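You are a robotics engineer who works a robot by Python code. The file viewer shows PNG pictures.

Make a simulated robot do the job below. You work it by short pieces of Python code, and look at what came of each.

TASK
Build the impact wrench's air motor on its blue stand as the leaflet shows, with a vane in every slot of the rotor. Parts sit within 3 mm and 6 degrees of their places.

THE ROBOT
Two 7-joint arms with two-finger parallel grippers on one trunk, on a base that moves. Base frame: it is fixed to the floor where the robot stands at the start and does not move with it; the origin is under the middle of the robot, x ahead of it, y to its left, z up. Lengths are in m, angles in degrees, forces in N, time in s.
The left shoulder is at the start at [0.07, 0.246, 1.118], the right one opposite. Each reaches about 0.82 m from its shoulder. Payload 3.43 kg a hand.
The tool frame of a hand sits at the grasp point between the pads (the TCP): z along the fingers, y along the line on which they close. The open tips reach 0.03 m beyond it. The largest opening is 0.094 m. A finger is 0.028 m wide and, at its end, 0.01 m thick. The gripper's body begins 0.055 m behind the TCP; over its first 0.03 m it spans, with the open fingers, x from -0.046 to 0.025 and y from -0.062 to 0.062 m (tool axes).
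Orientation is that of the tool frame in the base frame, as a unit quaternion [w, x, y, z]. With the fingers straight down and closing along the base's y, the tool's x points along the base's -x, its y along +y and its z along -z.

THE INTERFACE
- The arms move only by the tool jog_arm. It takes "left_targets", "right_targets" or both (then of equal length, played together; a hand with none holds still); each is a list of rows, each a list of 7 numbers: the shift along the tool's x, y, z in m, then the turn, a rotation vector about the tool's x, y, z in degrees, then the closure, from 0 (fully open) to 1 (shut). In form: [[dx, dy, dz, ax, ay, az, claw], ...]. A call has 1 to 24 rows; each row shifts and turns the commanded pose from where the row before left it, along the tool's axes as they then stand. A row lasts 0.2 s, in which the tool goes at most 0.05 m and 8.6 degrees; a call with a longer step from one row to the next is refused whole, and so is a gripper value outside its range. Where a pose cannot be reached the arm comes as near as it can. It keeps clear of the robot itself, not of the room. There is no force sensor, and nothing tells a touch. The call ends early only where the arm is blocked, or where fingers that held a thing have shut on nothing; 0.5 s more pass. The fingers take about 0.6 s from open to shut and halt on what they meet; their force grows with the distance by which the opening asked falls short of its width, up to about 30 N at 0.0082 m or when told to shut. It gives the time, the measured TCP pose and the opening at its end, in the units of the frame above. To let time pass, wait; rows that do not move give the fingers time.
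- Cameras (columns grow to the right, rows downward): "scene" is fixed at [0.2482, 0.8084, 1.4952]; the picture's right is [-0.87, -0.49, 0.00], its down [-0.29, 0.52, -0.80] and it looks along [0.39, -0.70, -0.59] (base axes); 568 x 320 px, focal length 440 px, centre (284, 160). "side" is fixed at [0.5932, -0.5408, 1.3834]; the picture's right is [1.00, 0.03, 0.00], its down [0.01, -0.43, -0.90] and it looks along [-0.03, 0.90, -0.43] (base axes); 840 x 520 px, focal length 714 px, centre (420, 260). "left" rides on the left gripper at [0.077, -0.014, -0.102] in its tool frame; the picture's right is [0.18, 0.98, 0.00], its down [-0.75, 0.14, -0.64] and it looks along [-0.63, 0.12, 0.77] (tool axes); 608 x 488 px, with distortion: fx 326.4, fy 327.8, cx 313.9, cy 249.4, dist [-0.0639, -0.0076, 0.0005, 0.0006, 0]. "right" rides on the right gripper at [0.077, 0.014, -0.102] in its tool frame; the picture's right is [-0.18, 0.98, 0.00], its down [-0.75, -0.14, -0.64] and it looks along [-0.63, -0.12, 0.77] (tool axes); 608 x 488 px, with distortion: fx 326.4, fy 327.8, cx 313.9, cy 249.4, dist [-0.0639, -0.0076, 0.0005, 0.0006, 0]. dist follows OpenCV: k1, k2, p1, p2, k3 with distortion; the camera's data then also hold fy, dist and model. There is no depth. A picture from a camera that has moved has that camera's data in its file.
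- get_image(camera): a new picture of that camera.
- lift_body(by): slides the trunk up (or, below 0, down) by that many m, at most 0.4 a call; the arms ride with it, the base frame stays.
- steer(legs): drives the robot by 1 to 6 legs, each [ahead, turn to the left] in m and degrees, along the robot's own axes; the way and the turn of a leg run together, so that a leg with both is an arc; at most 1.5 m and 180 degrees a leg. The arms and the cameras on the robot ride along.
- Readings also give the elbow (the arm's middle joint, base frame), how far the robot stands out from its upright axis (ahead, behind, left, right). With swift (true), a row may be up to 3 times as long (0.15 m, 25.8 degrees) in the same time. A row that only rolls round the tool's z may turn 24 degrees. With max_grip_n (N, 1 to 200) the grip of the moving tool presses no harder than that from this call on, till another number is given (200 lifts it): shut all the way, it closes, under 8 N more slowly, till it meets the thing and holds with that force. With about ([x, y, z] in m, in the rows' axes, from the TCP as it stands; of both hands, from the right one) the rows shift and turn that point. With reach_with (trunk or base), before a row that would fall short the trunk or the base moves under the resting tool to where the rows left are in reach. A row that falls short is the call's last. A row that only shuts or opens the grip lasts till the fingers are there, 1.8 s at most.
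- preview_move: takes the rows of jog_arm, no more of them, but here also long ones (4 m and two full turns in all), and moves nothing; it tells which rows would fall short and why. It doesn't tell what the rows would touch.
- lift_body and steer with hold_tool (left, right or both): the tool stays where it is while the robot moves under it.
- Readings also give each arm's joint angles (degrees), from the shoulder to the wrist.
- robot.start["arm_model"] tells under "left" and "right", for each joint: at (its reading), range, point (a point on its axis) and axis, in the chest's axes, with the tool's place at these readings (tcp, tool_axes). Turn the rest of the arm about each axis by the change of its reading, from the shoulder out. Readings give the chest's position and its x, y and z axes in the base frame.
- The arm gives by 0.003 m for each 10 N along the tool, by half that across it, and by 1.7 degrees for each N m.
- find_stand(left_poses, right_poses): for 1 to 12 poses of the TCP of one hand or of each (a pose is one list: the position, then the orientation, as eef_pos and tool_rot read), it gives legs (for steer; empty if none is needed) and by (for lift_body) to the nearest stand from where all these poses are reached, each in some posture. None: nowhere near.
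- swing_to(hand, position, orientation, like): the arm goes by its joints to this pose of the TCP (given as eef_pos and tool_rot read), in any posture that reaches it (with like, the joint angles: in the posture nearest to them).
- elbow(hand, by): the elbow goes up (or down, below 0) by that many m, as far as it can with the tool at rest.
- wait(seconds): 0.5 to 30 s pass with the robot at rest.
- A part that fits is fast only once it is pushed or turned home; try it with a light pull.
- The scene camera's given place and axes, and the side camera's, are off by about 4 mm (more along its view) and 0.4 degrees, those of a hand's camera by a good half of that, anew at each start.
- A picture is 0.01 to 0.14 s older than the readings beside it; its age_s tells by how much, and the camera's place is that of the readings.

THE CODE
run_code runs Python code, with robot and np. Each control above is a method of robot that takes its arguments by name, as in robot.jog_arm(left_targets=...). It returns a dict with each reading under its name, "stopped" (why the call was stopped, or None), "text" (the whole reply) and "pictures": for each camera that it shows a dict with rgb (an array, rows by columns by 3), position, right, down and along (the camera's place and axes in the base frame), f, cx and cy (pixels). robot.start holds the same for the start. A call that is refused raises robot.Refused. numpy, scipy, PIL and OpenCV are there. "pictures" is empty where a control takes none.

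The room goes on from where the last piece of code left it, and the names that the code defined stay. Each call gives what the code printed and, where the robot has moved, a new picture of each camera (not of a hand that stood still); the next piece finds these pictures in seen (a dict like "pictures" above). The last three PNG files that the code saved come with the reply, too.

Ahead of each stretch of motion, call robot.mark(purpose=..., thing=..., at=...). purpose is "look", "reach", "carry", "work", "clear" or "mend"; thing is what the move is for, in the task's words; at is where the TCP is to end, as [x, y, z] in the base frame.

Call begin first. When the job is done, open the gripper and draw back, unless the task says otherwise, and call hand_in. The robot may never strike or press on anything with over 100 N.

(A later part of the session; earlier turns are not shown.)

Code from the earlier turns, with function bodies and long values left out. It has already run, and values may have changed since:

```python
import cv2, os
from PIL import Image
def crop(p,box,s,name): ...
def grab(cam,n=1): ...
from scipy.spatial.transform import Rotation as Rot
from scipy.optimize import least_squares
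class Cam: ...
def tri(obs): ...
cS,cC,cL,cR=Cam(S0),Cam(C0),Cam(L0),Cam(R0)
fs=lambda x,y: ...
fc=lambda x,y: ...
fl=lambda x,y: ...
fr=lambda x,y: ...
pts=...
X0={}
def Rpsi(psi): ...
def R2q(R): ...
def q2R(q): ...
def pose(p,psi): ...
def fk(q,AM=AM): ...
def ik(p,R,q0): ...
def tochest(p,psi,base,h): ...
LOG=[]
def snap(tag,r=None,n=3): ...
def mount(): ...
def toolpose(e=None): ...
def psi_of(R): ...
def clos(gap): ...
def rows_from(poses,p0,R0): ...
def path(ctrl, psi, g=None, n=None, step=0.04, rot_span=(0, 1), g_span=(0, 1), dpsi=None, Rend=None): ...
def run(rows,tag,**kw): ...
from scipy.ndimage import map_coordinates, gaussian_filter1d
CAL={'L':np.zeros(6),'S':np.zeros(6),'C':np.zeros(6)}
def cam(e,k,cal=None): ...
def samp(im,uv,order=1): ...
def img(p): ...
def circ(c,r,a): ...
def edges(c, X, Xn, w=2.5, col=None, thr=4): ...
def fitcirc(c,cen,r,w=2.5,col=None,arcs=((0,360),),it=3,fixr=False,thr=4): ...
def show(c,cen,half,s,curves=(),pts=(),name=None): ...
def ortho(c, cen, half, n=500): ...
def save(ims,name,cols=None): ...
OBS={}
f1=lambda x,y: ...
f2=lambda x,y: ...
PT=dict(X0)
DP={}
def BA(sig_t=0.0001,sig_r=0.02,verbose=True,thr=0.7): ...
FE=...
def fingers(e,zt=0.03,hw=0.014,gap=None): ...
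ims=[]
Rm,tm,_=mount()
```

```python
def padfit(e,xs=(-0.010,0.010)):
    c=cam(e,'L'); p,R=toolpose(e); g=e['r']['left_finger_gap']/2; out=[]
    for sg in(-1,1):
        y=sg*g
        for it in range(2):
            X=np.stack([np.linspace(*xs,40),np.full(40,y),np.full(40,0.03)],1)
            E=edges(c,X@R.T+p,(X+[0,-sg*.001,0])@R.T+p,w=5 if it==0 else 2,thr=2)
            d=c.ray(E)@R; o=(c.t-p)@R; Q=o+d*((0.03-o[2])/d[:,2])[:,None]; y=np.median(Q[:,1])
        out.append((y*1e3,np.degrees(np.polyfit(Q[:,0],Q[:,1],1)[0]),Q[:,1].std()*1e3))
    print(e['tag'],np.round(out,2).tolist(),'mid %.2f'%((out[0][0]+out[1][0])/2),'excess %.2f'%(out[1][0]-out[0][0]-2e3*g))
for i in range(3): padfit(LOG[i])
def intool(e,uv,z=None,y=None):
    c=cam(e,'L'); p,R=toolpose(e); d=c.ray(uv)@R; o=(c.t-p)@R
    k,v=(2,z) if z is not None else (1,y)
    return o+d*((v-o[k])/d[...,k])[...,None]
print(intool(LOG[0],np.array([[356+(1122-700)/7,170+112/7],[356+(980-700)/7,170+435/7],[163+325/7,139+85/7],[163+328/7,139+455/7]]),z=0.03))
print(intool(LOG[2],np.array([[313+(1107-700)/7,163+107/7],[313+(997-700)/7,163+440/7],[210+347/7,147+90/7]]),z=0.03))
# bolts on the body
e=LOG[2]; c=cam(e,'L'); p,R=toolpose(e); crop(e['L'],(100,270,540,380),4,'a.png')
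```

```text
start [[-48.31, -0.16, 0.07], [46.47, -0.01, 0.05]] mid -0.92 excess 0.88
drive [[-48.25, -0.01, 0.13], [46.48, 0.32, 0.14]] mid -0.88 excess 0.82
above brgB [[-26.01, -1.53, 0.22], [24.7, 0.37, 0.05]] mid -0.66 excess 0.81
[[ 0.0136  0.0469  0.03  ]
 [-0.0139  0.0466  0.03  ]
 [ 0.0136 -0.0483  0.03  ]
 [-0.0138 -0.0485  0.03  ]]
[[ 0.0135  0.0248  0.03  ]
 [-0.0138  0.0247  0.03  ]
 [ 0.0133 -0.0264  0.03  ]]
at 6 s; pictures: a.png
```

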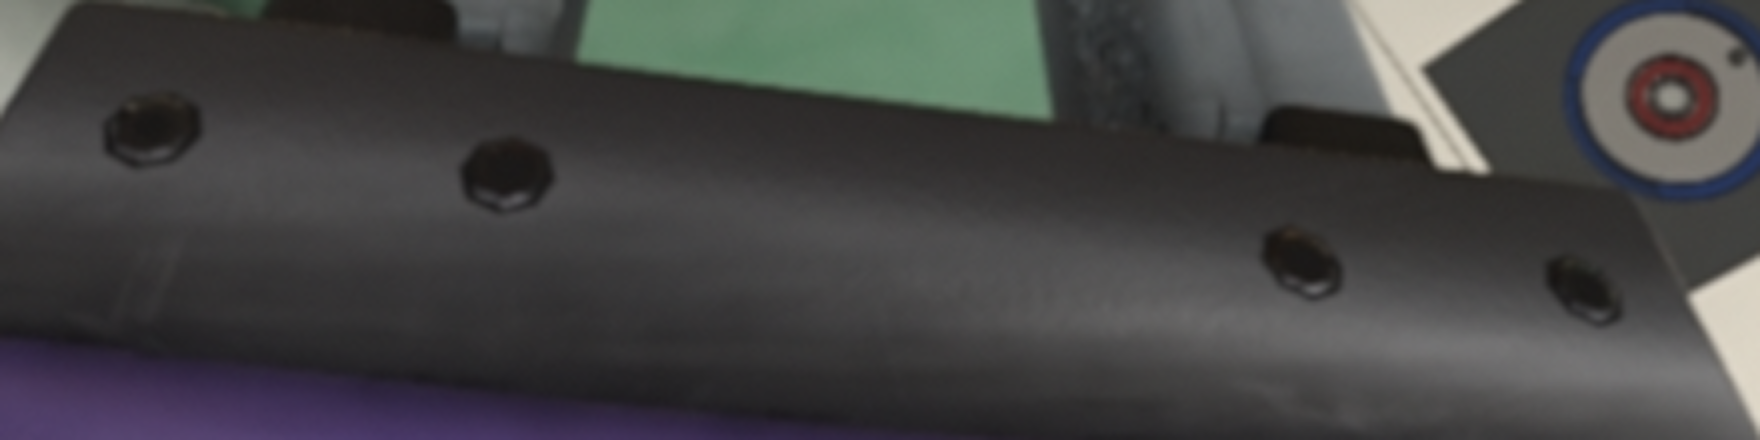

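```python
e=LOG[2]; c=cam(e,'L'); p,R=toolpose(e)
TIPC=c.R.T@(p+R@np.array([-0.0001,-0.00085,0.03])-c.t); RM=mount()[0]
def toolpose(e=None,cal=None):
    e=e or LOG[-1]; c=cam(e,'L',cal); R=e['_cL'].R@RM; return c.t+c.R@TIPC-0.03*R[:,2],R
SAMEZ=[(['b_fl','b_fr','b_nl','b_nr'],0.0003),(['p_fl','p_fr','p_nl','p_nr'],0.0002),(['brgA','brgB'],0.0001),(['cyl','cylh'],0.0003),(['gold','goldh'],0.0001),(['white','whiteh'],0.0003)]
SAMEXY=[]
def BA(sig_t=0.0001,sig_r=0.02,verbose=True,thr=0.7):
    names=sorted({k[0] for k in OBS}); views=sorted({k[1] for k in OBS if k[2]=='L'})
    groups={}
    for k,v in OBS.items(): groups.setdefault((k[1] if k[2]=='L' else 0,k[2]),[]).append((names.index(k[0]),v[0],v[1],k))
    x0=np.r_[CAL['L'],CAL['S'],CAL['C'],np.zeros(6*len(views)),np.ravel([PT[n] for n in names])]
    nv=len(views); rd=[e for e in LOG if e['r'] is not None]
    for e in rd: cam(e,'L')
    RR=np.array([e['_cL'].R for e in rd]); TT=np.array([e['_cL'].t for e in rd]); PP=np.array([e['r']['left_eef_pos'] for e in rd])
    def f(x,det=False):
        cal={'L':x[:6],'S':x[6:12],'C':x[12:18]}; D=x[18:18+6*nv].reshape(-1,6); X=x[18+6*nv:].reshape(-1,3); out=[];dd=[]
        for (i,k),g in groups.items():
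            c=cam(LOG[i],k,cal[k]+(D[views.index(i)] if k=='L' else 0))
            rr=c.proj(X[[a[0] for a in g]])-np.array([a[1] for a in g]); z=(rr/np.array([a[2] for a in g])[:,None]).ravel()
            out.append(np.sign(z)*np.sqrt(8*(np.sqrt(1+z*z/4)-1))); dd+=list(zip([a[3] for a in g],rr))
        out+=[x[:3]/np.radians(.25),x[3:6]/.0025,x[6:9]/np.radians(.4),x[9:12]/[.004,.004,.01],x[12:15]/np.radians(.4),x[15:18]/[.004,.004,.01],(D[:,:3]/np.radians(sig_r)).ravel(),(D[:,3:]/sig_t).ravel()]
        for ns,sg in SAMEZ:
            z=X[[names.index(n) for n in ns],2]; out.append((z-z.mean())/sg)
        for ns,sg in SAMEXY:
            z=X[[names.index(n) for n in ns],:2]; out.append(((z-z.mean(0))/sg).ravel())
        v=x[3:6]+Rot.from_rotvec(x[:3]).apply(TIPC)-0.03*RM[:,2]
        out.append(((TT+RR@v-PP)/0.0008).ravel())
        return dd if det else np.concatenate(out)
    s=least_squares(f,x0,x_scale=1e-3); x=s.x
    sd=np.sqrt(np.diag(np.linalg.pinv(s.jac.T@s.jac)))
    CAL.update({'L':x[:6],'S':x[6:12],'C':x[12:18]})
    for j,n in enumerate(names): PT[n]=x[18+6*nv+3*j:][:3].copy()
    for j,i in enumerate(views): DP[i]=x[18+6*j:][:6].copy()
    print('cost',s.cost,'n',len(s.fun)-len(x))
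    for j,k in enumerate('LSC'): print(k,np.degrees(CAL[k][:3]).round(2),(CAL[k][3:]*1e3).round(2),'+-',np.degrees(sd[6*j:6*j+3]).round(2),(sd[6*j+3:6*j+6]*1e3).round(2))
    for j,n in enumerate(names):
        if verbose is True or (verbose and n in verbose): print(n,(PT[n]*1e3).round(2),(sd[18+6*nv+3*j:][:3]*1e3).round(2))
    print([(k,rr.round(1).tolist()) for k,rr in f(x,True) if np.abs(rr).max()>thr])
del OBS[('b_fr',0,'C')]
BA()
A=np.arange(0,361,5.); zb=PT['b_nr'][2]
ims=[]
for k in 'SC':
  c=cam(LOG[0],k)
  for n,rr in (('brgB',.014),('gold',.029),('cyl',.029),('white',.029)):
    q=PT[n]; a0=np.degrees(np.arctan2(*(c.t-q)[1::-1])); B=np.arange(-80,81,5.)+a0
    h=20 if n=='brgB' else 40
    ims.append(show(c,(q+[q[0],q[1],zb])/2,h,240//h,[circ(q,rr,A),circ([q[0],q[1],zb],rr,B)]))
save(ims,'a.png',4)
```

```text
cost 27.275689776846626 n 110
L [-0.    0.08  0.14] [ 2.11  0.88 -2.94] +- [0.08 0.08 0.08] [0.48 0.5  0.44]
S [-0.07  0.17  0.07] [ 1.55 -0.22  8.72] +- [0.08 0.11 0.1 ] [1.57 1.54 1.52]
C [-0.16 -0.09  0.03] [-2.6   1.34 11.26] +- [0.15 0.13 0.12] [2.17 2.44 1.91]
b_fl [773.73 476.33 874.09] [1.13 1.07 0.92]
b_fr [837.27  47.71 874.08] [0.88 0.84 0.93]
b_nl [462.38 430.27 874.1 ] [0.79 0.93 0.92]
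b_nr [525.58   1.22 873.96] [0.58 0.75 0.91]
brgA [721.64 445.02 882.78] [0.92 0.86 0.84]
brgB [758.38  68.15 882.76] [0.58 0.47 0.84]
cyl [639.84 130.25 917.71] [0.53 0.52 0.83]
cylh [624.89 148.4  918.26] [0.52 0.5  0.81]
gold [735.92 342.57 882.77] [0.82 0.72 0.85]
goldh [713.86 351.26 882.8 ] [0.8  0.73 0.85]
p_fl [653.36 343.34 895.44] [0.8  0.77 0.87]
p_fr [671.85 218.18 895.45] [0.71 0.67 0.87]
p_nl [547.41 327.88 895.44] [0.74 0.79 0.87]
p_nr [565.69 202.68 895.47] [0.65 0.71 0.87]
pin [606.3  296.35 976.99] [0.65 0.64 0.87]
pocket [609.42 272.68 916.51] [0.67 0.66 0.99]
rotortip [745.42 167.19 968.67] [0.66 0.58 0.89]
v1 [545.52 164.15 918.5 ] [0.6  0.68 0.97]
v6 [564.67  36.73 918.53] [0.5  0.62 0.94]
white [576.14 399.57 888.17] [0.74 0.75 0.86]
whiteh [585.44 377.95 888.43] [0.71 0.72 0.84]
[]
at 6 s; pictures: a.png
```

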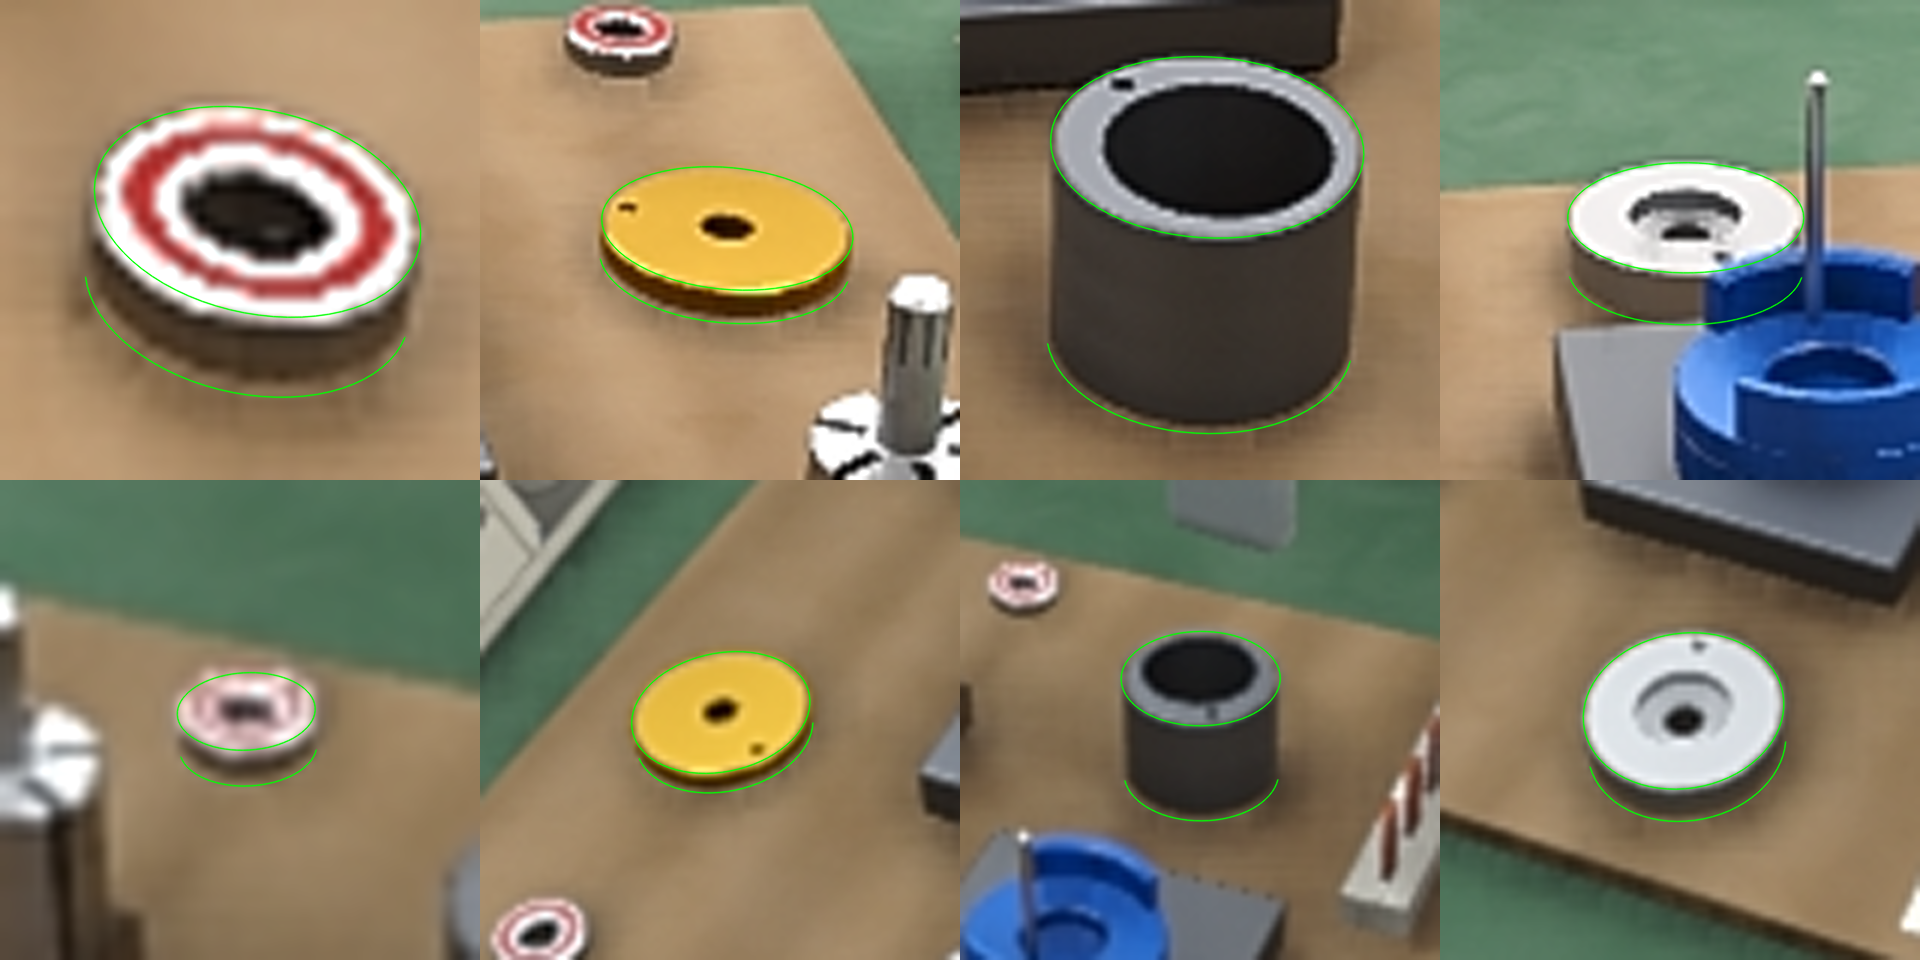

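```python
q=PT['brgB']; tgt=[q[0],q[1],q[2]-0.0045+0.03]
robot.mark(purpose="reach",thing="rear bearing",at=tgt)
r=run(path([[q[0],q[1],0.95],tgt],130,clos(0.040),step=0.022),'at brgB')
print(np.array(tgt))
c=cam(LOG[-1],'L'); cen,rr,res,E=fitcirc(c,q,0.0114,w=3,col=(0,1,1)); print(cen,rr,res,len(E)); padfit(LOG[-1])
_=show(c,q,70,6,[circ(q,.014,A)]+fingers(LOG[-1]),[E],'a.png')
```

```text
3 at brgB rows 4 stopped None t 7.3 read [0.7602, 0.0664, 0.909] est [0.7615 0.0679 0.9092] psi 130.31 tilt [ 0.34 -0.16] gap 0.0389 q [110.8, 1.7, 2.3, 56.9, 13.6, -62.6, -16.7] chest [0.0785, -0.0116, 1.1963]
[0.7584 0.0681 0.9083]
[0.7594 0.0692 0.8828] 0.011341555895529692 0.04399535437113987 87
at brgB [[-19.56, -0.6, 0.23], [19.96, -0.26, 0.14]] mid 0.20 excess 0.63
at 7 s; pictures: scene, left, side, a.png
```

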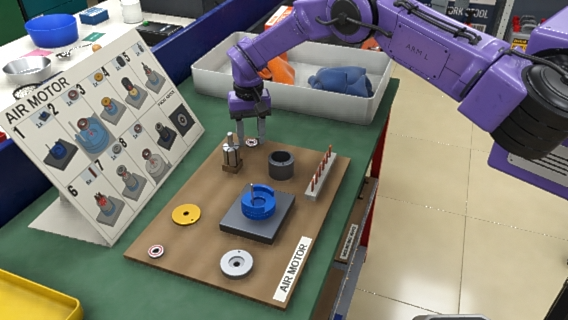

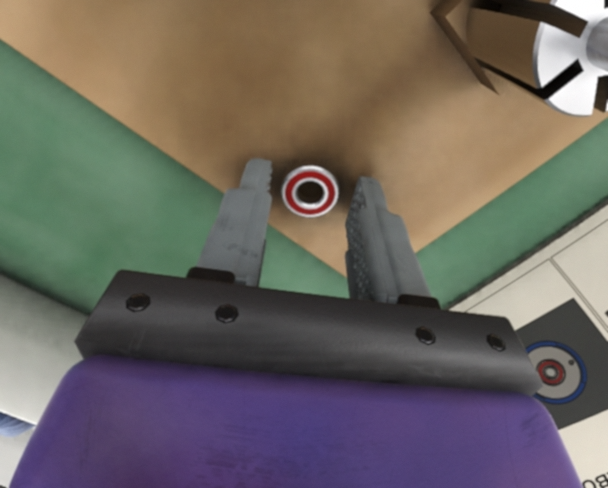

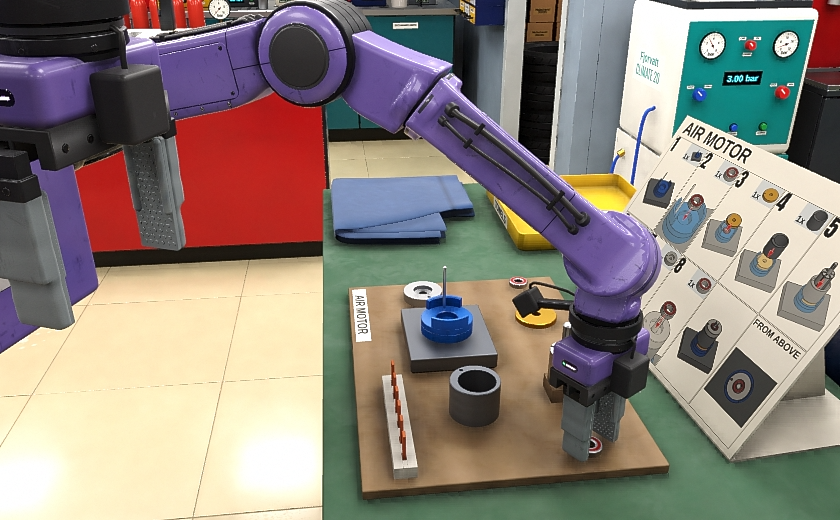

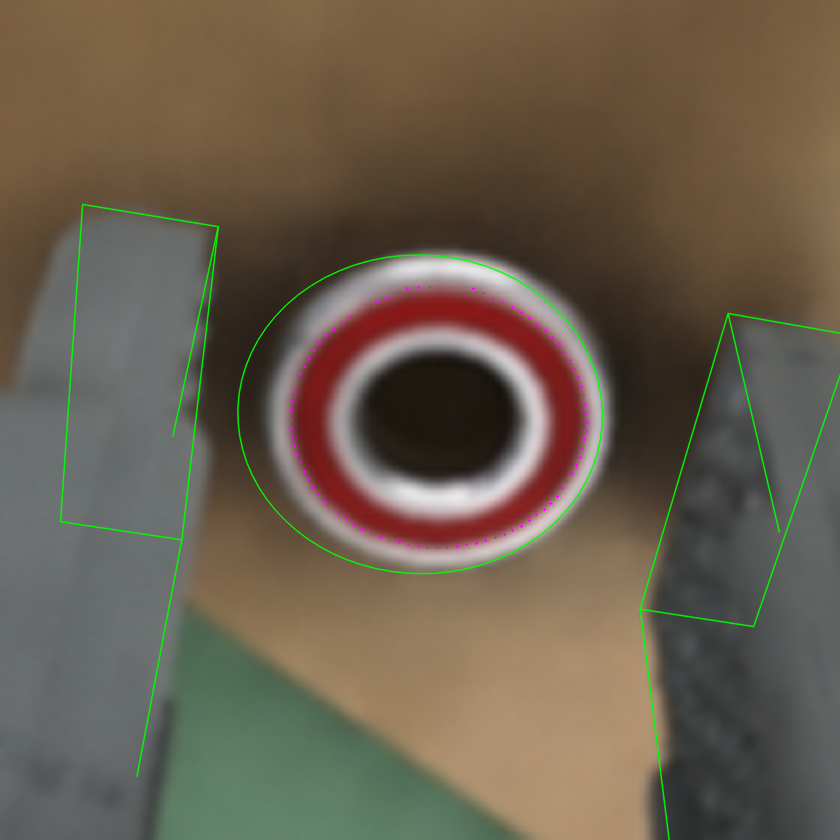

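```python
print(r['pictures'].keys(), seen['left']['position'], LOG[-1]['L']['position'])
for e in LOG:
    rr=e['r']; p,R=toolpose(e); Rr=q2R(rr['left_tool_rot'])
    print(e['tag'],'cam',p,np.degrees(R[:2,2]).round(2),round(psi_of(R),2),'| read',rr['left_eef_pos'],np.degrees(Rr[:2,2]).round(2),round(psi_of(Rr),2))
    if 'chest axes' in rr:
        a,b,_=fk(rr['left_joint angles']); Rc=np.array(rr['chest axes']).T; b=Rc@b
        print('    fk',Rc@a+rr['chest position'],np.degrees(b[:2,2]).round(2),round(psi_of(b),2),rr['right_eef_pos'],rr['right_tool_rot'],rr['right_joint angles'],rr['left_elbow'],rr['right_elbow'])
print(robot.get_image(camera='right')['pictures']['right']['position'])
ims=[]
for i,k in ((2,'S'),(3,'S'),(2,'C'),(3,'C')):
    e=LOG[i]; c=cam(e,k); cs=fingers(e); ims.append(show(c,np.mean(cs,(0,1)),40,9,cs))
save(ims,'b.png',2)
```

```text
dict_keys([]) [0.6993 0.1167 1.0111] [0.6993 0.1167 1.0111]
start cam [0.4981 0.3121 1.1906] [ 0.   -0.01] 180.02 | read [0.4967, 0.3132, 1.1905] [-0.11  0.  ] 180.0
    fk [0.4969 0.3135 1.1908] [0.01 0.03] 180.08 [0.3521, -0.0657, 1.1392] [0.0, 0.001, 1.0, 0.0] [145.0, 32.6, 71.6, 113.0, 103.6, 105.3, -141.7] [0.167, 0.2553, 1.3916] [0.2268, -0.3791, 1.324]
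drive cam [0.6388 0.1662 1.1893] [-0.09  0.03] 165.19 | read [0.6386, 0.1664, 1.1901] [0. 0.] 165.07
above brgB cam [0.7558 0.0621 0.9736] [-0.17 -0.03] 129.8 | read [0.7562, 0.0607, 0.9731] [-0.15 -0.06] 129.95
    fk [0.757  0.0597 0.972 ] [-0.12 -0.02] 129.92 [0.4026, -0.1651, 1.2183] [-0.001, 0.13, 0.991, 0.0] [145.0, 32.5, 71.6, 113.0, 103.6, 105.3, -141.8] [0.4701, 0.1502, 1.3157] [0.2038, -0.4333, 1.4064]
at brgB cam [0.7615 0.0679 0.9092] [ 0.34 -0.16] 130.31 | read [0.7602, 0.0664, 0.909] [ 0.42 -0.19] 130.35
    fk [0.7614 0.0649 0.9088] [ 0.46 -0.2 ] 130.36 [0.4015, -0.1653, 1.2191] [-0.001, 0.13, 0.991, 0.0] [145.1, 32.6, 71.6, 113.0, 103.6, 105.3, -141.8] [0.4831, 0.1447, 1.2733] [0.2038, -0.4333, 1.4064]
[ 0.3309 -0.1324  1.3192]
at 7 s; pictures: b.png
```

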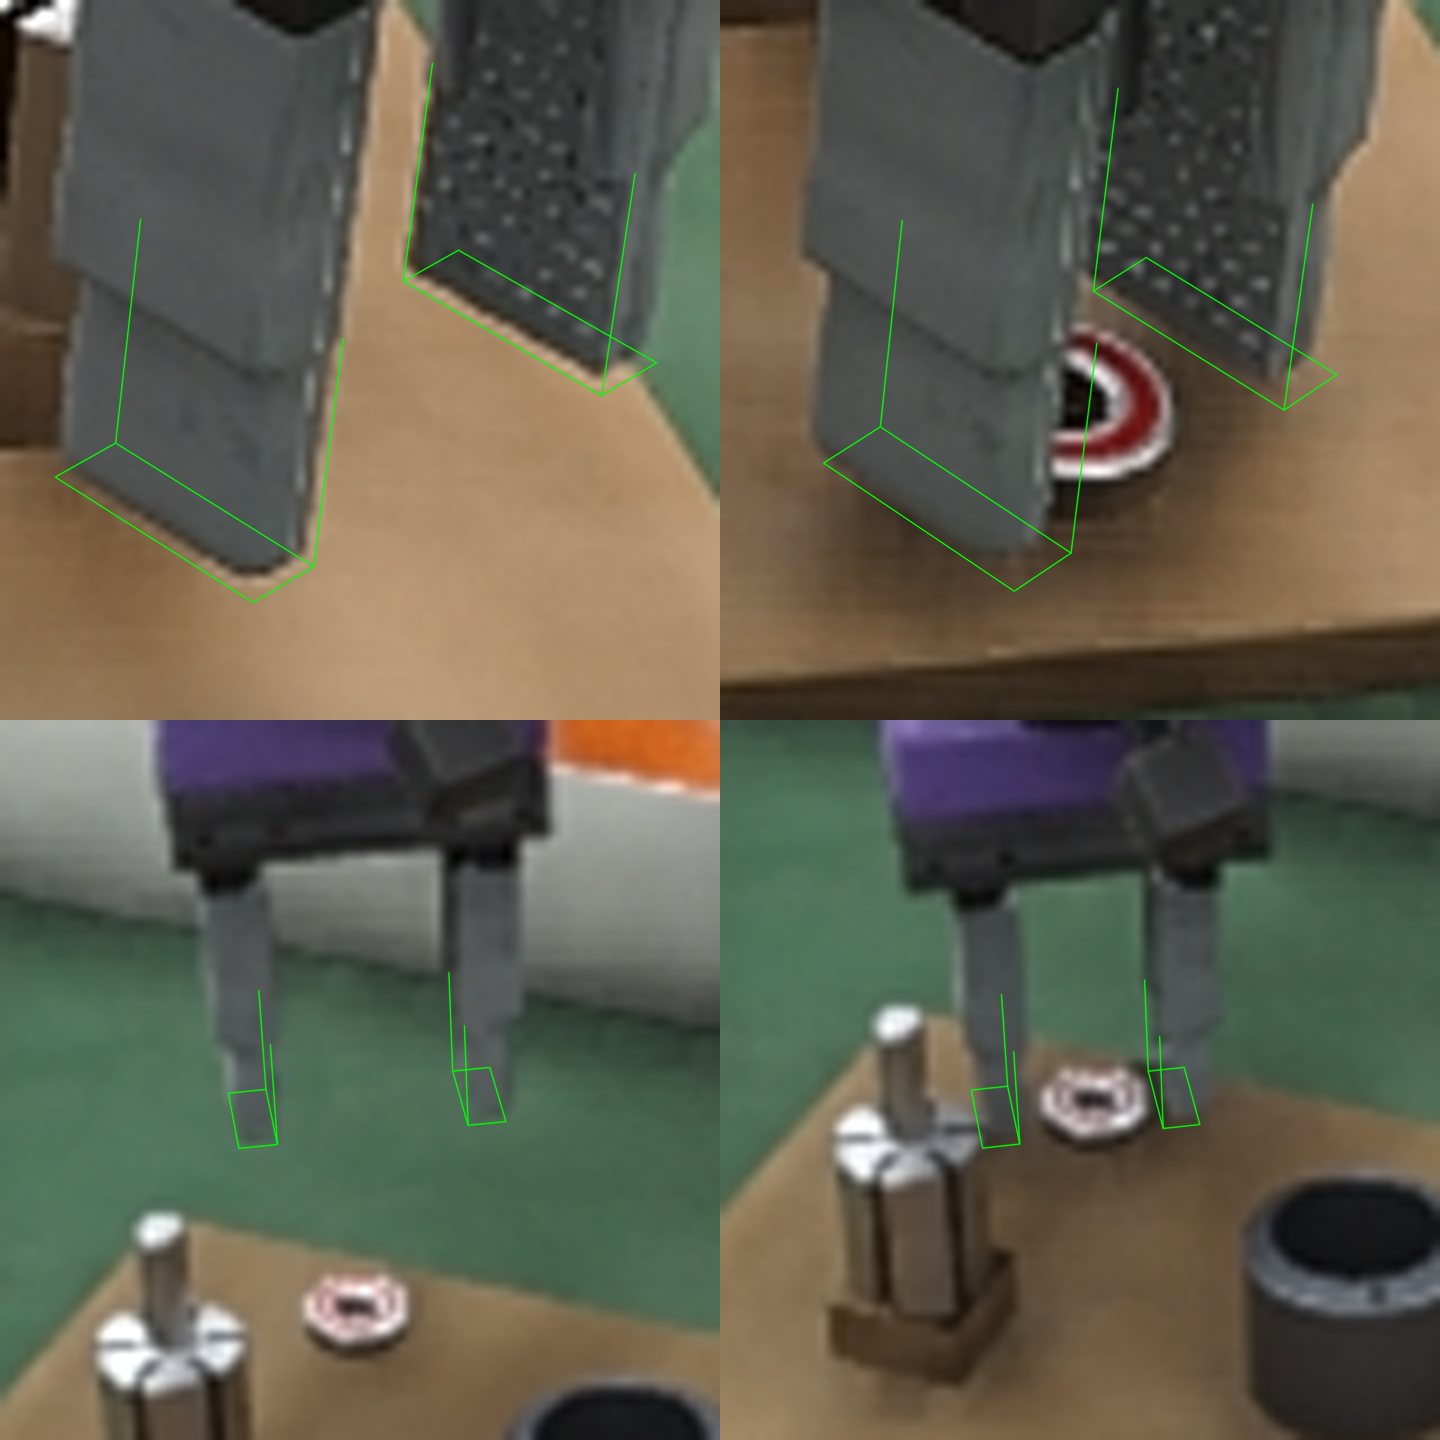

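```python
crop(LOG[3]['L'],(400,0,608,130),6,'a.png')
save([show(cam(LOG[1],'L'),[300,270],50,7),show(cam(LOG[2],'L'),[520,290],88,4),show(cam(LOG[3],'L'),[540,370],70,5),show(cam(LOG[0],'S'),[740,390],50,7),show(cam(LOG[0],'C'),[180,120],25,14)],'b.png',3)
save([ortho(cam(LOG[0],'L'),[0.65,0.24,0.8745],0.25,900),ortho(cam(LOG[0],'S'),[0.65,0.24,0.8745],0.25,900)],'c.png')
```

```text
at 7 s; pictures: a.png, c.png
```

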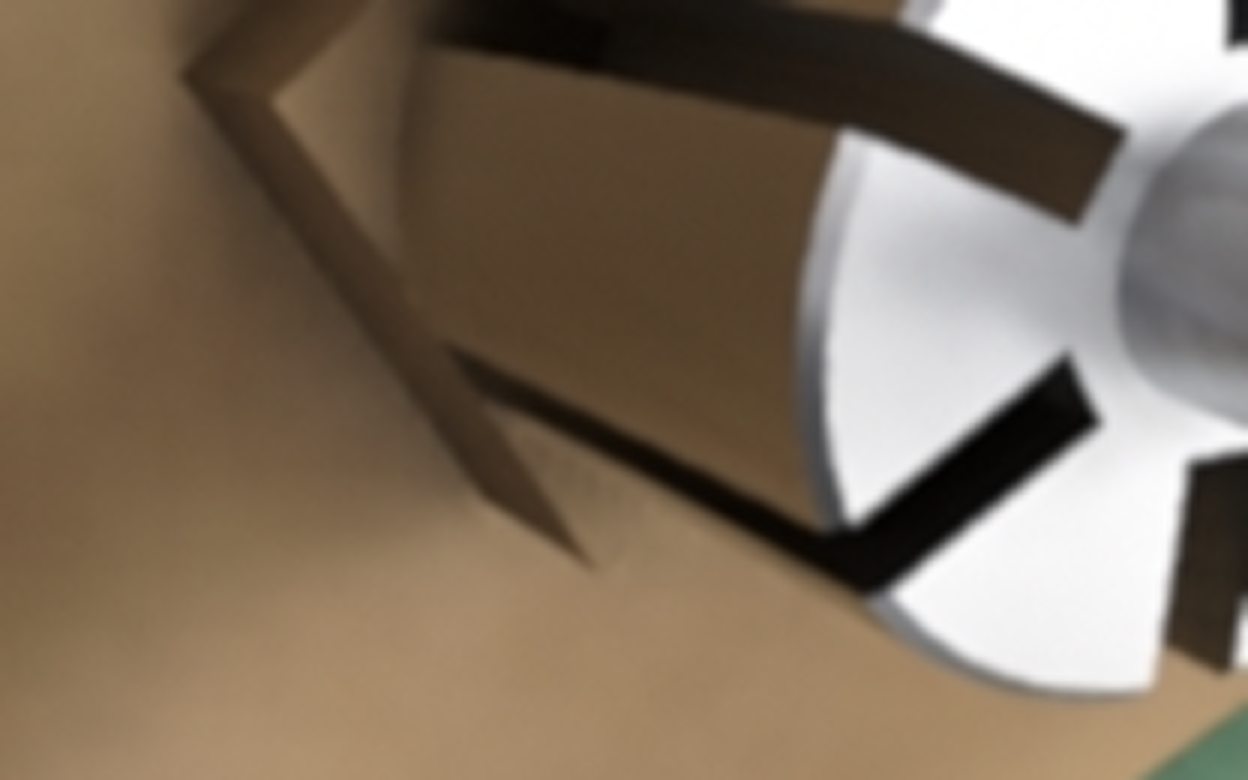

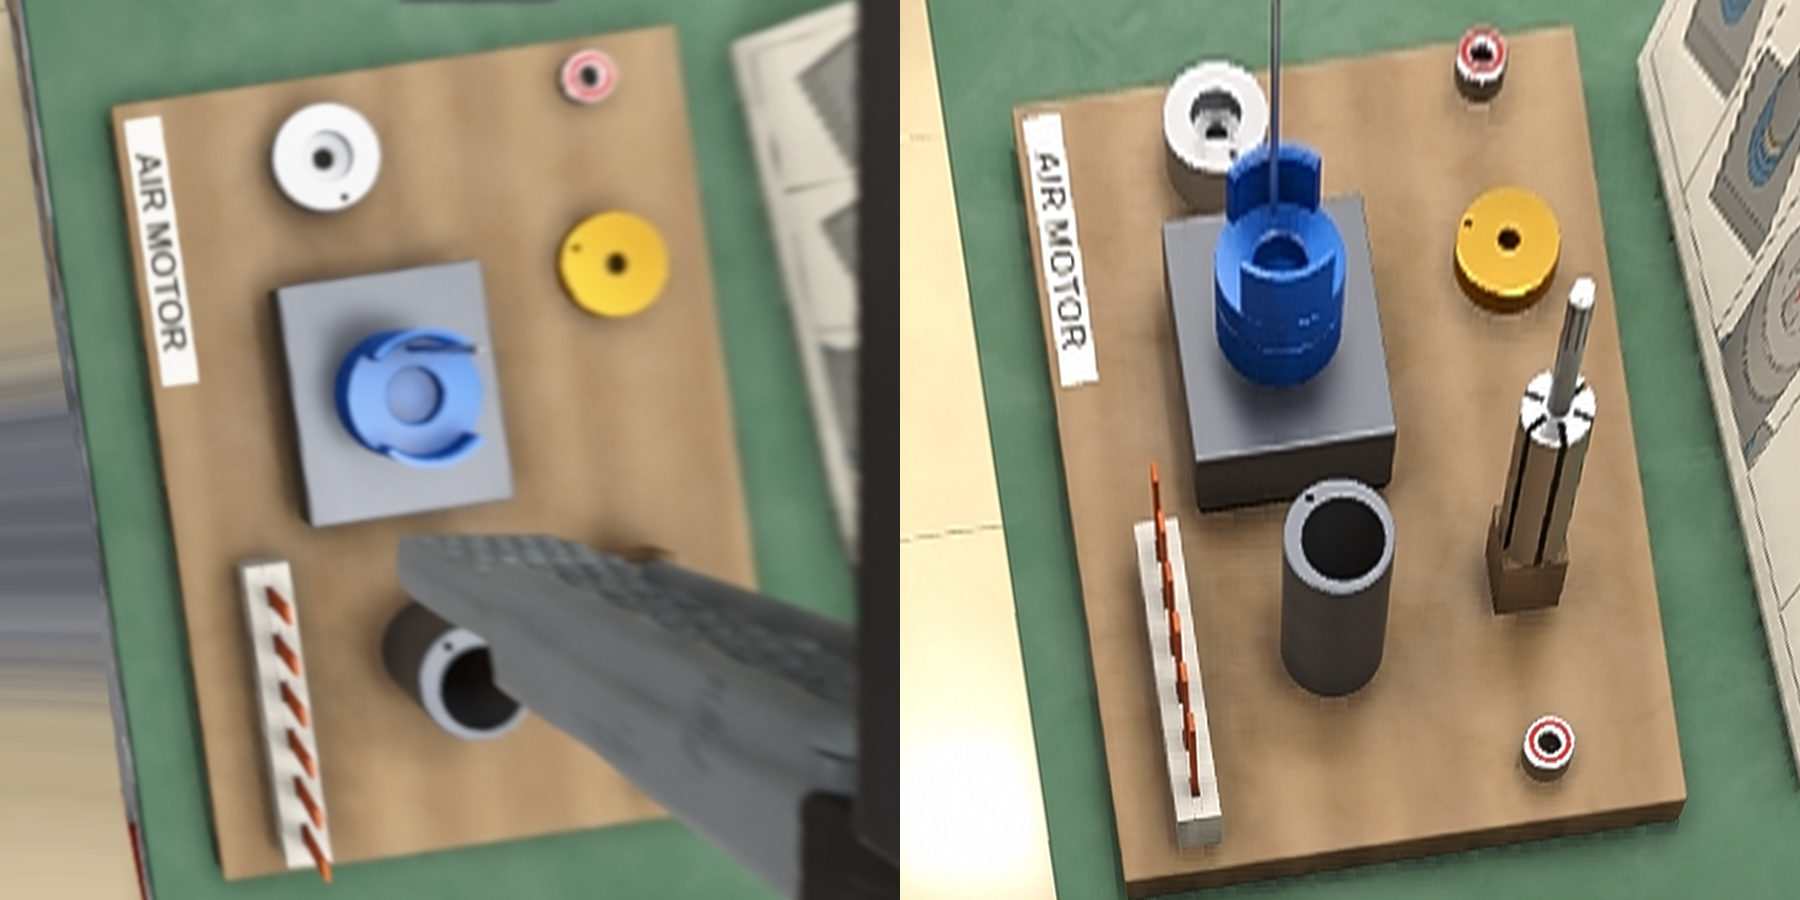

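```python
V={}; FAC={}
def solve(free=None,it=8,cov=False):
    names=[n for n in V if (free is None or n in free) and any(n in f[0] for f in FAC.values())]
    idx={};N=0
    for n in names: idx[n]=np.arange(N,N+len(V[n])); N+=len(V[n])
    facs=[f for f in FAC.values() if any(n in idx for n in f[0])]
    for k in range(it):
        H=np.eye(N)*1e-2; g=np.zeros(N); cost=0;m=0
        for vs,fn,rob in facs:
            a=[V[n].copy() for n in vs]; r0=np.ravel(fn(*a)); J=[];I=[]
            for j,n in enumerate(vs):
                if n not in idx: continue
                for q in range(len(a[j])):
                    a[j][q]+=1e-6; J.append((np.ravel(fn(*a))-r0)/1e-6); a[j][q]-=1e-6; I.append(idx[n][q])
            J=np.array(J); w=1/(1+(r0/rob)**2) if rob else np.ones(len(r0))
            H[np.ix_(I,I)]+=(J*w)@J.T; g[I]+=(J*w)@r0; cost+=(w*r0*r0).sum(); m+=len(r0)
        d=-np.linalg.solve(H,g)
        for n in names: V[n]=V[n]+d[idx[n]]
        if -d@g<0.02: break
    sd=np.sqrt(np.diag(np.linalg.inv(H))); SD.update({n:sd[idx[n]] for n in names})
    return round(cost,1),m
SD={}
def rv(v): return cv2.Rodrigues(np.asarray(v,float))[0]
def vname(i,k): return 'V%d'%(i%len(LOG)) if k=='L' else k
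def camv(i,k,v=None):
    e=LOG[i]
    if '_c'+k not in e: e['_c'+k]=Cam(e[k])
    if v is None: v=V.get(vname(i,k),V['L'])
    c=e['_c'+k]; return Cam(e[k],c.R@rv(v[:3]),c.t+c.R@v[3:])
def tp(i=-1,v=None,L=None):
    c=camv(i,'L',v); R=c.R@rv((V['L'] if L is None else L)[:3]).T@RM; return c.t+c.R@TIPC-0.03*R[:,2],R
def toolpose(e=None): return tp(-1 if e is None else [j for j,x in enumerate(LOG) if x is e][0])
def cam(e,k): return camv([j for j,x in enumerate(LOG) if x is e][0],k)
def prior(n,m,s): FAC[('prior',n)]=([n],lambda x,m=np.array(m,float),s=np.array(s,float):(x-m)/s,None)
rad=np.radians
for k in 'LSC': V[k]=CAL[k].copy()
prior('L',np.zeros(6),[rad(.25)]*3+[.0025,.0025,.005]); prior('S',np.zeros(6),[rad(.4)]*3+[.004,.004,.01]); prior('C',np.zeros(6),[rad(.4)]*3+[.004,.004,.01])
def addview(i):
    i%=len(LOG); n=vname(i,'L'); V[n]=V['L'].copy()
    FAC[('view',i)]=([n,'L'],lambda v,L:(v-L)/np.r_[[rad(.08)]*3,[.0008]*3],None)
    if LOG[i]['r'] is not None:
        FAC[('read',i)]=([n,'L'],lambda v,L:(tp(i,v,L)[0]-LOG[i]['r']['left_eef_pos'])/.0009,None)
for i in range(len(LOG)): addview(i)
def addpt(n,i,k,uv,sg=0.4):
    i%=len(LOG); uv=np.array(uv,float)
    FAC[('pt',n,i,k)]=([n,vname(i,k)],lambda x,v:(camv(i,k,v).proj(x)-uv)/sg,2.5)
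for (n,i,k),(uv,sg) in OBS.items():
    if n[:2] in('b_','p_') or n in('v1','v6','pocket'): continue
    V[n]=PT[n].copy(); addpt(n,i,k,uv,0.2 if sg<0.3 else 0.5)
addpt('brgB',3,'L',c.proj(cen) if False else Cam(LOG[3]['L'],LOG[3]['_cL'].R@rv(CAL['L'][:3]),LOG[3]['_cL'].t+LOG[3]['_cL'].R@CAL['L'][3:]).proj(cen),0.2)
def samez(a,b,sg,dz=0): FAC[('z',a,b)]=([a,b],lambda x,y:[(x[2]-y[2]-dz)/sg],None)
samez('brgA','brgB',5e-5);samez('gold','goldh',1e-4);samez('cyl','cylh',3e-4,-3e-4);samez('white','whiteh',3e-4,-3e-4)
def gmask(i):
    e=LOG[i]; m=np.zeros((488,608),np.uint8)
    cv2.fillPoly(m,[np.int32([[118,266],[512,312],[545,385],[590,488],[0,488],[20,430],[75,340]])],1)
    c=camv(i,'L'); p,R=tp(i); g=e['r']['left_finger_gap']/2
    for sg in(-1,1):
        for z0,z1,th,hw in((0.03,0.004,.0105,.014),(0.006,-.055,.0165,.016),(-.04,-.07,.024,.02)):
            X=np.array([[x,sg*(g+y),z] for x in(-hw,hw) for y in(0,th) for z in(z0,z1)])@R.T+p
            cv2.fillConvexPoly(m,cv2.convexHull(np.int32(c.proj(X))),1)
    return cv2.dilate(m,np.ones((9,9),np.uint8))
EP={}
def addcurve(key,i,k,vs,fn,fo,w=2.5,col=None,thr=4,sg=0.25,neff=4,bias=None,keep=None):
    # fn(*vars)->points, fo: outward points
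    i%=len(LOG); c=camv(i,k); a=[V[n] for n in vs]; X=fn(*a); u=c.proj(X); H,W=c.p['rgb'].shape[:2]
    FAC.pop((key,i,k),None); EP.pop((key,i,k),None)
    t=np.gradient(u,axis=0); n=np.stack([t[:,1],-t[:,0]],1); n/=np.linalg.norm(n,axis=1)[:,None]
    n*=np.sign(((c.proj(fo(*a))-u)*n).sum(1))[:,None]
    Y=(X-c.t)@c.R
    ok=(u[:,0]>5)&(u[:,0]<W-5)&(u[:,1]>5)&(u[:,1]<H-5)&(Y[:,2]>0.55*np.linalg.norm(Y,axis=1))
    if k=='L':
        if '_m' not in LOG[i]: LOG[i]['_m']=gmask(i)
        ok&=LOG[i]['_m'][np.clip(u[:,1],0,H-1).astype(int),np.clip(u[:,0],0,W-1).astype(int)]==0
    if keep is not None: ok&=keep(c,X,u,n)
    if ok.sum()<4: return 0
    s=np.arange(-w-2,w+2.01,0.1); P=samp(img(c.p),np.clip(u[:,None]+s[None,:,None]*n[:,None],0,2000))
    G=gaussian_filter1d(P,6,axis=1,order=1)*10
    g=np.linalg.norm(G,axis=2) if col is None else G@(np.array(col)/np.linalg.norm(col))
    m=np.abs(s)<=w; g=g[:,m]; s=s[m]; j=g.argmax(1); ok&=(j>0)&(j<len(s)-1)&(g.max(1)>thr)
    if ok.sum()<4: return 0
    E=(u+s[j][:,None]*n)[ok]; n=n[ok]; sc=np.sqrt(max(1,ok.sum()/neff)); EP[(key,i,k)]=E
    if bias:
        if bias not in V: V[bias]=np.zeros(1); prior(bias,[0],[0.3])
        FAC[(key,i,k)]=(vs+[bias,vname(i,k)],lambda *x:(((camv(i,k,x[-1]).proj(fn(*x[:-2])[ok])-E)*n).sum(1)+x[-2])/(sg*sc),2/sc)
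    else: FAC[(key,i,k)]=(vs+[vname(i,k)],lambda *x:((camv(i,k,x[-1]).proj(fn(*x[:-1])[ok])-E)*n).sum(1)/(sg*sc),2/sc)
    return ok.sum()
def rectedge(v,j,t,o=0):
    a=v[3]+j*np.pi/2; d=np.array([np.cos(a),np.sin(a),0]); e=np.array([-d[1],d[0],0]); h,l=(v[4],v[5]) if j%2==0 else (v[5],v[4])
    return v[:3]+d*(h+o)+np.outer(t*l,e)
def addrect(n,i,k,col=None,depth=0,N=120,**kw):
    t=np.linspace(-.97,.97,N) if n=='board' else np.linspace(-.85,.85,N//2)
    def keep(c,X,u,nn):
        d=((c.proj(X-[0,0,depth])-u)*nn).sum(1); return (d<0.2)|(d>3.5)
    return [int(addcurve((n,j),i,k,[n],lambda v,j=j:rectedge(v,j,t),lambda v,j=j:rectedge(v,j,t,.001),col=col,keep=keep,bias='b'+n+k,**kw)) for j in range(4)]
def rect4(P):
    P=np.array(P); cc=P.mean(0); d=(P[2]+P[3]-P[0]-P[1])/4; e=(P[1]+P[2]-P[0]-P[3])/4
    return np.r_[cc,np.arctan2(-e[0],e[1]),np.linalg.norm(d),np.linalg.norm(e)]
V['board']=rect4([PT[n] for n in('b_nr','b_nl','b_fl','b_fr')]); V['plate']=rect4([PT[n] for n in('p_nr','p_nl','p_fl','p_fr')])
V['label']=rect4([[0.4+x/1800,0.49-y/1800,0.8745] for x,y in((164,387),(124,121),(160,116),(199,382))]); samez('label','board',3e-4,3e-4)
def statics(i,k='L',w=3):
    return addrect('board',i,k,(-1,0.3,0),0.01,w=w,neff=5),addrect('plate',i,k,None,0.02,w=w,neff=2),addrect('label',i,k,(0,0,-1),0,w=w,neff=3)
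for i,k in((0,'S'),(0,'C'),(0,'L'),(1,'L'),(2,'L'),(3,'L')): print(i,k,statics(i,k,5 if i==3 else 2.5))
print(solve())
def rep(names):
    for n in names: print(n,(V[n]*1e3).round(2),(SD[n]*1e3).round(2))
rep([n for n in V])
for i in range(4): print(tp(i)[0])
def allpts(i,k,s=2):
    i%=len(LOG); im=cv2.resize(LOG[i][k]['rgb'],None,fx=s,fy=s,interpolation=cv2.INTER_CUBIC)
    for key,E in EP.items():
        if key[1:]==(i,k) and key in FAC:
            vs,fn,rob=FAC[key]; z=np.abs(fn(*[V[n] for n in vs]))/rob
            for q,zz in zip(E,z): cv2.circle(im,tuple(int(v) for v in np.round(q*s-.5)),1,(0,255,0) if zz<1 else (255,0,255),-1)
    return im
save([allpts(i,'L',1.5) for i in range(4)],'a.png',2)
```

```text
0 S ([120, 112, 120, 120], [60, 58, 0, 60], [60, 60, 60, 60])
0 C ([120, 5, 0, 115], [60, 60, 44, 60], [60, 60, 60, 60])
0 L ([87, 120, 0, 81], [60, 60, 60, 60], [60, 60, 60, 60])
1 L ([112, 72, 0, 109], [60, 43, 0, 0], [0, 0, 0, 0])
2 L ([42, 0, 0, 83], [0, 0, 0, 0], [0, 0, 0, 0])
3 L ([27, 0, 0, 61], [0, 0, 0, 0], [0, 0, 0, 0])
(np.float64(70.2), 3117)
L [-0.32  2.11  2.58  1.67  0.76 -3.  ] [1.32 1.66 1.71 0.61 0.6  0.59]
S [-1.87  4.    0.18  0.72  1.13  3.29] [0.95 1.93 1.17 1.57 1.12 1.81]
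C [-4.15 -2.36  1.46 -1.88  2.1   5.82] [1.81 1.91 1.83 1.86 1.74 2.  ]
V0 [ 0.62  2.78  2.69  2.55  0.17 -3.44] [1.29 1.44 1.72 0.68 0.63 0.59]
V1 [-0.47  1.31  2.99  1.74  0.97 -3.11] [1.35 1.5  1.68 0.59 0.61 0.52]
V2 [-0.94  2.75  2.18  1.82  1.09 -2.2 ] [1.61 2.07 1.76 0.55 0.53 0.56]
V3 [-0.5   1.84  2.73  0.72  0.87 -3.33] [1.62 2.16 1.69 0.52 0.5  0.59]
pin [606.63 297.05 974.52] [0.64 0.62 0.93]
gold [737.37 343.73 879.49] [0.82 0.65 0.96]
goldh [715.14 352.48 879.51] [0.79 0.65 0.96]
brgA [722.95 446.94 879.68] [0.94 0.81 0.95]
brgB [759.92  66.98 879.68] [0.63 0.56 0.95]
whiteh [585.65 379.35 885.22] [0.7  0.69 0.94]
white [576.3  401.11 884.79] [0.73 0.74 0.95]
cylh [625.35 148.01 915.36] [0.5  0.48 0.87]
cyl [640.45 129.6  914.83] [0.51 0.5  0.88]
rotortip [746.64 167.43 966.49] [0.68 0.6  0.91]
board [650.49 239.   870.84 145.65 159.13 219.03] [0.59 0.52 0.92 1.95 0.48 0.57]
plate [610.1  273.52 891.87 146.02  54.05  63.98] [0.58 0.53 0.91 3.42 0.3  0.33]
label [488.94 351.4  871.56 146.08  10.29  75.14] [0.64 0.69 0.95 2.88 0.23 0.34]
bboardS [-18.03] [150.87]
bplateS [62.42] [174.8]
blabelS [22.9] [141.91]
bboardC [172.65] [148.86]
bplateC [80.5] [140.31]
blabelC [43.3] [137.82]
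bboardL [-13.64] [168.91]
bplateL [6.84] [214.43]
blabelL [85.21] [215.82]
[0.4971 0.3125 1.1904]
[0.6387 0.1659 1.1896]
[0.7563 0.0616 0.9732]
[0.7605 0.067  0.9095]
at 7 s; pictures: a.png
```

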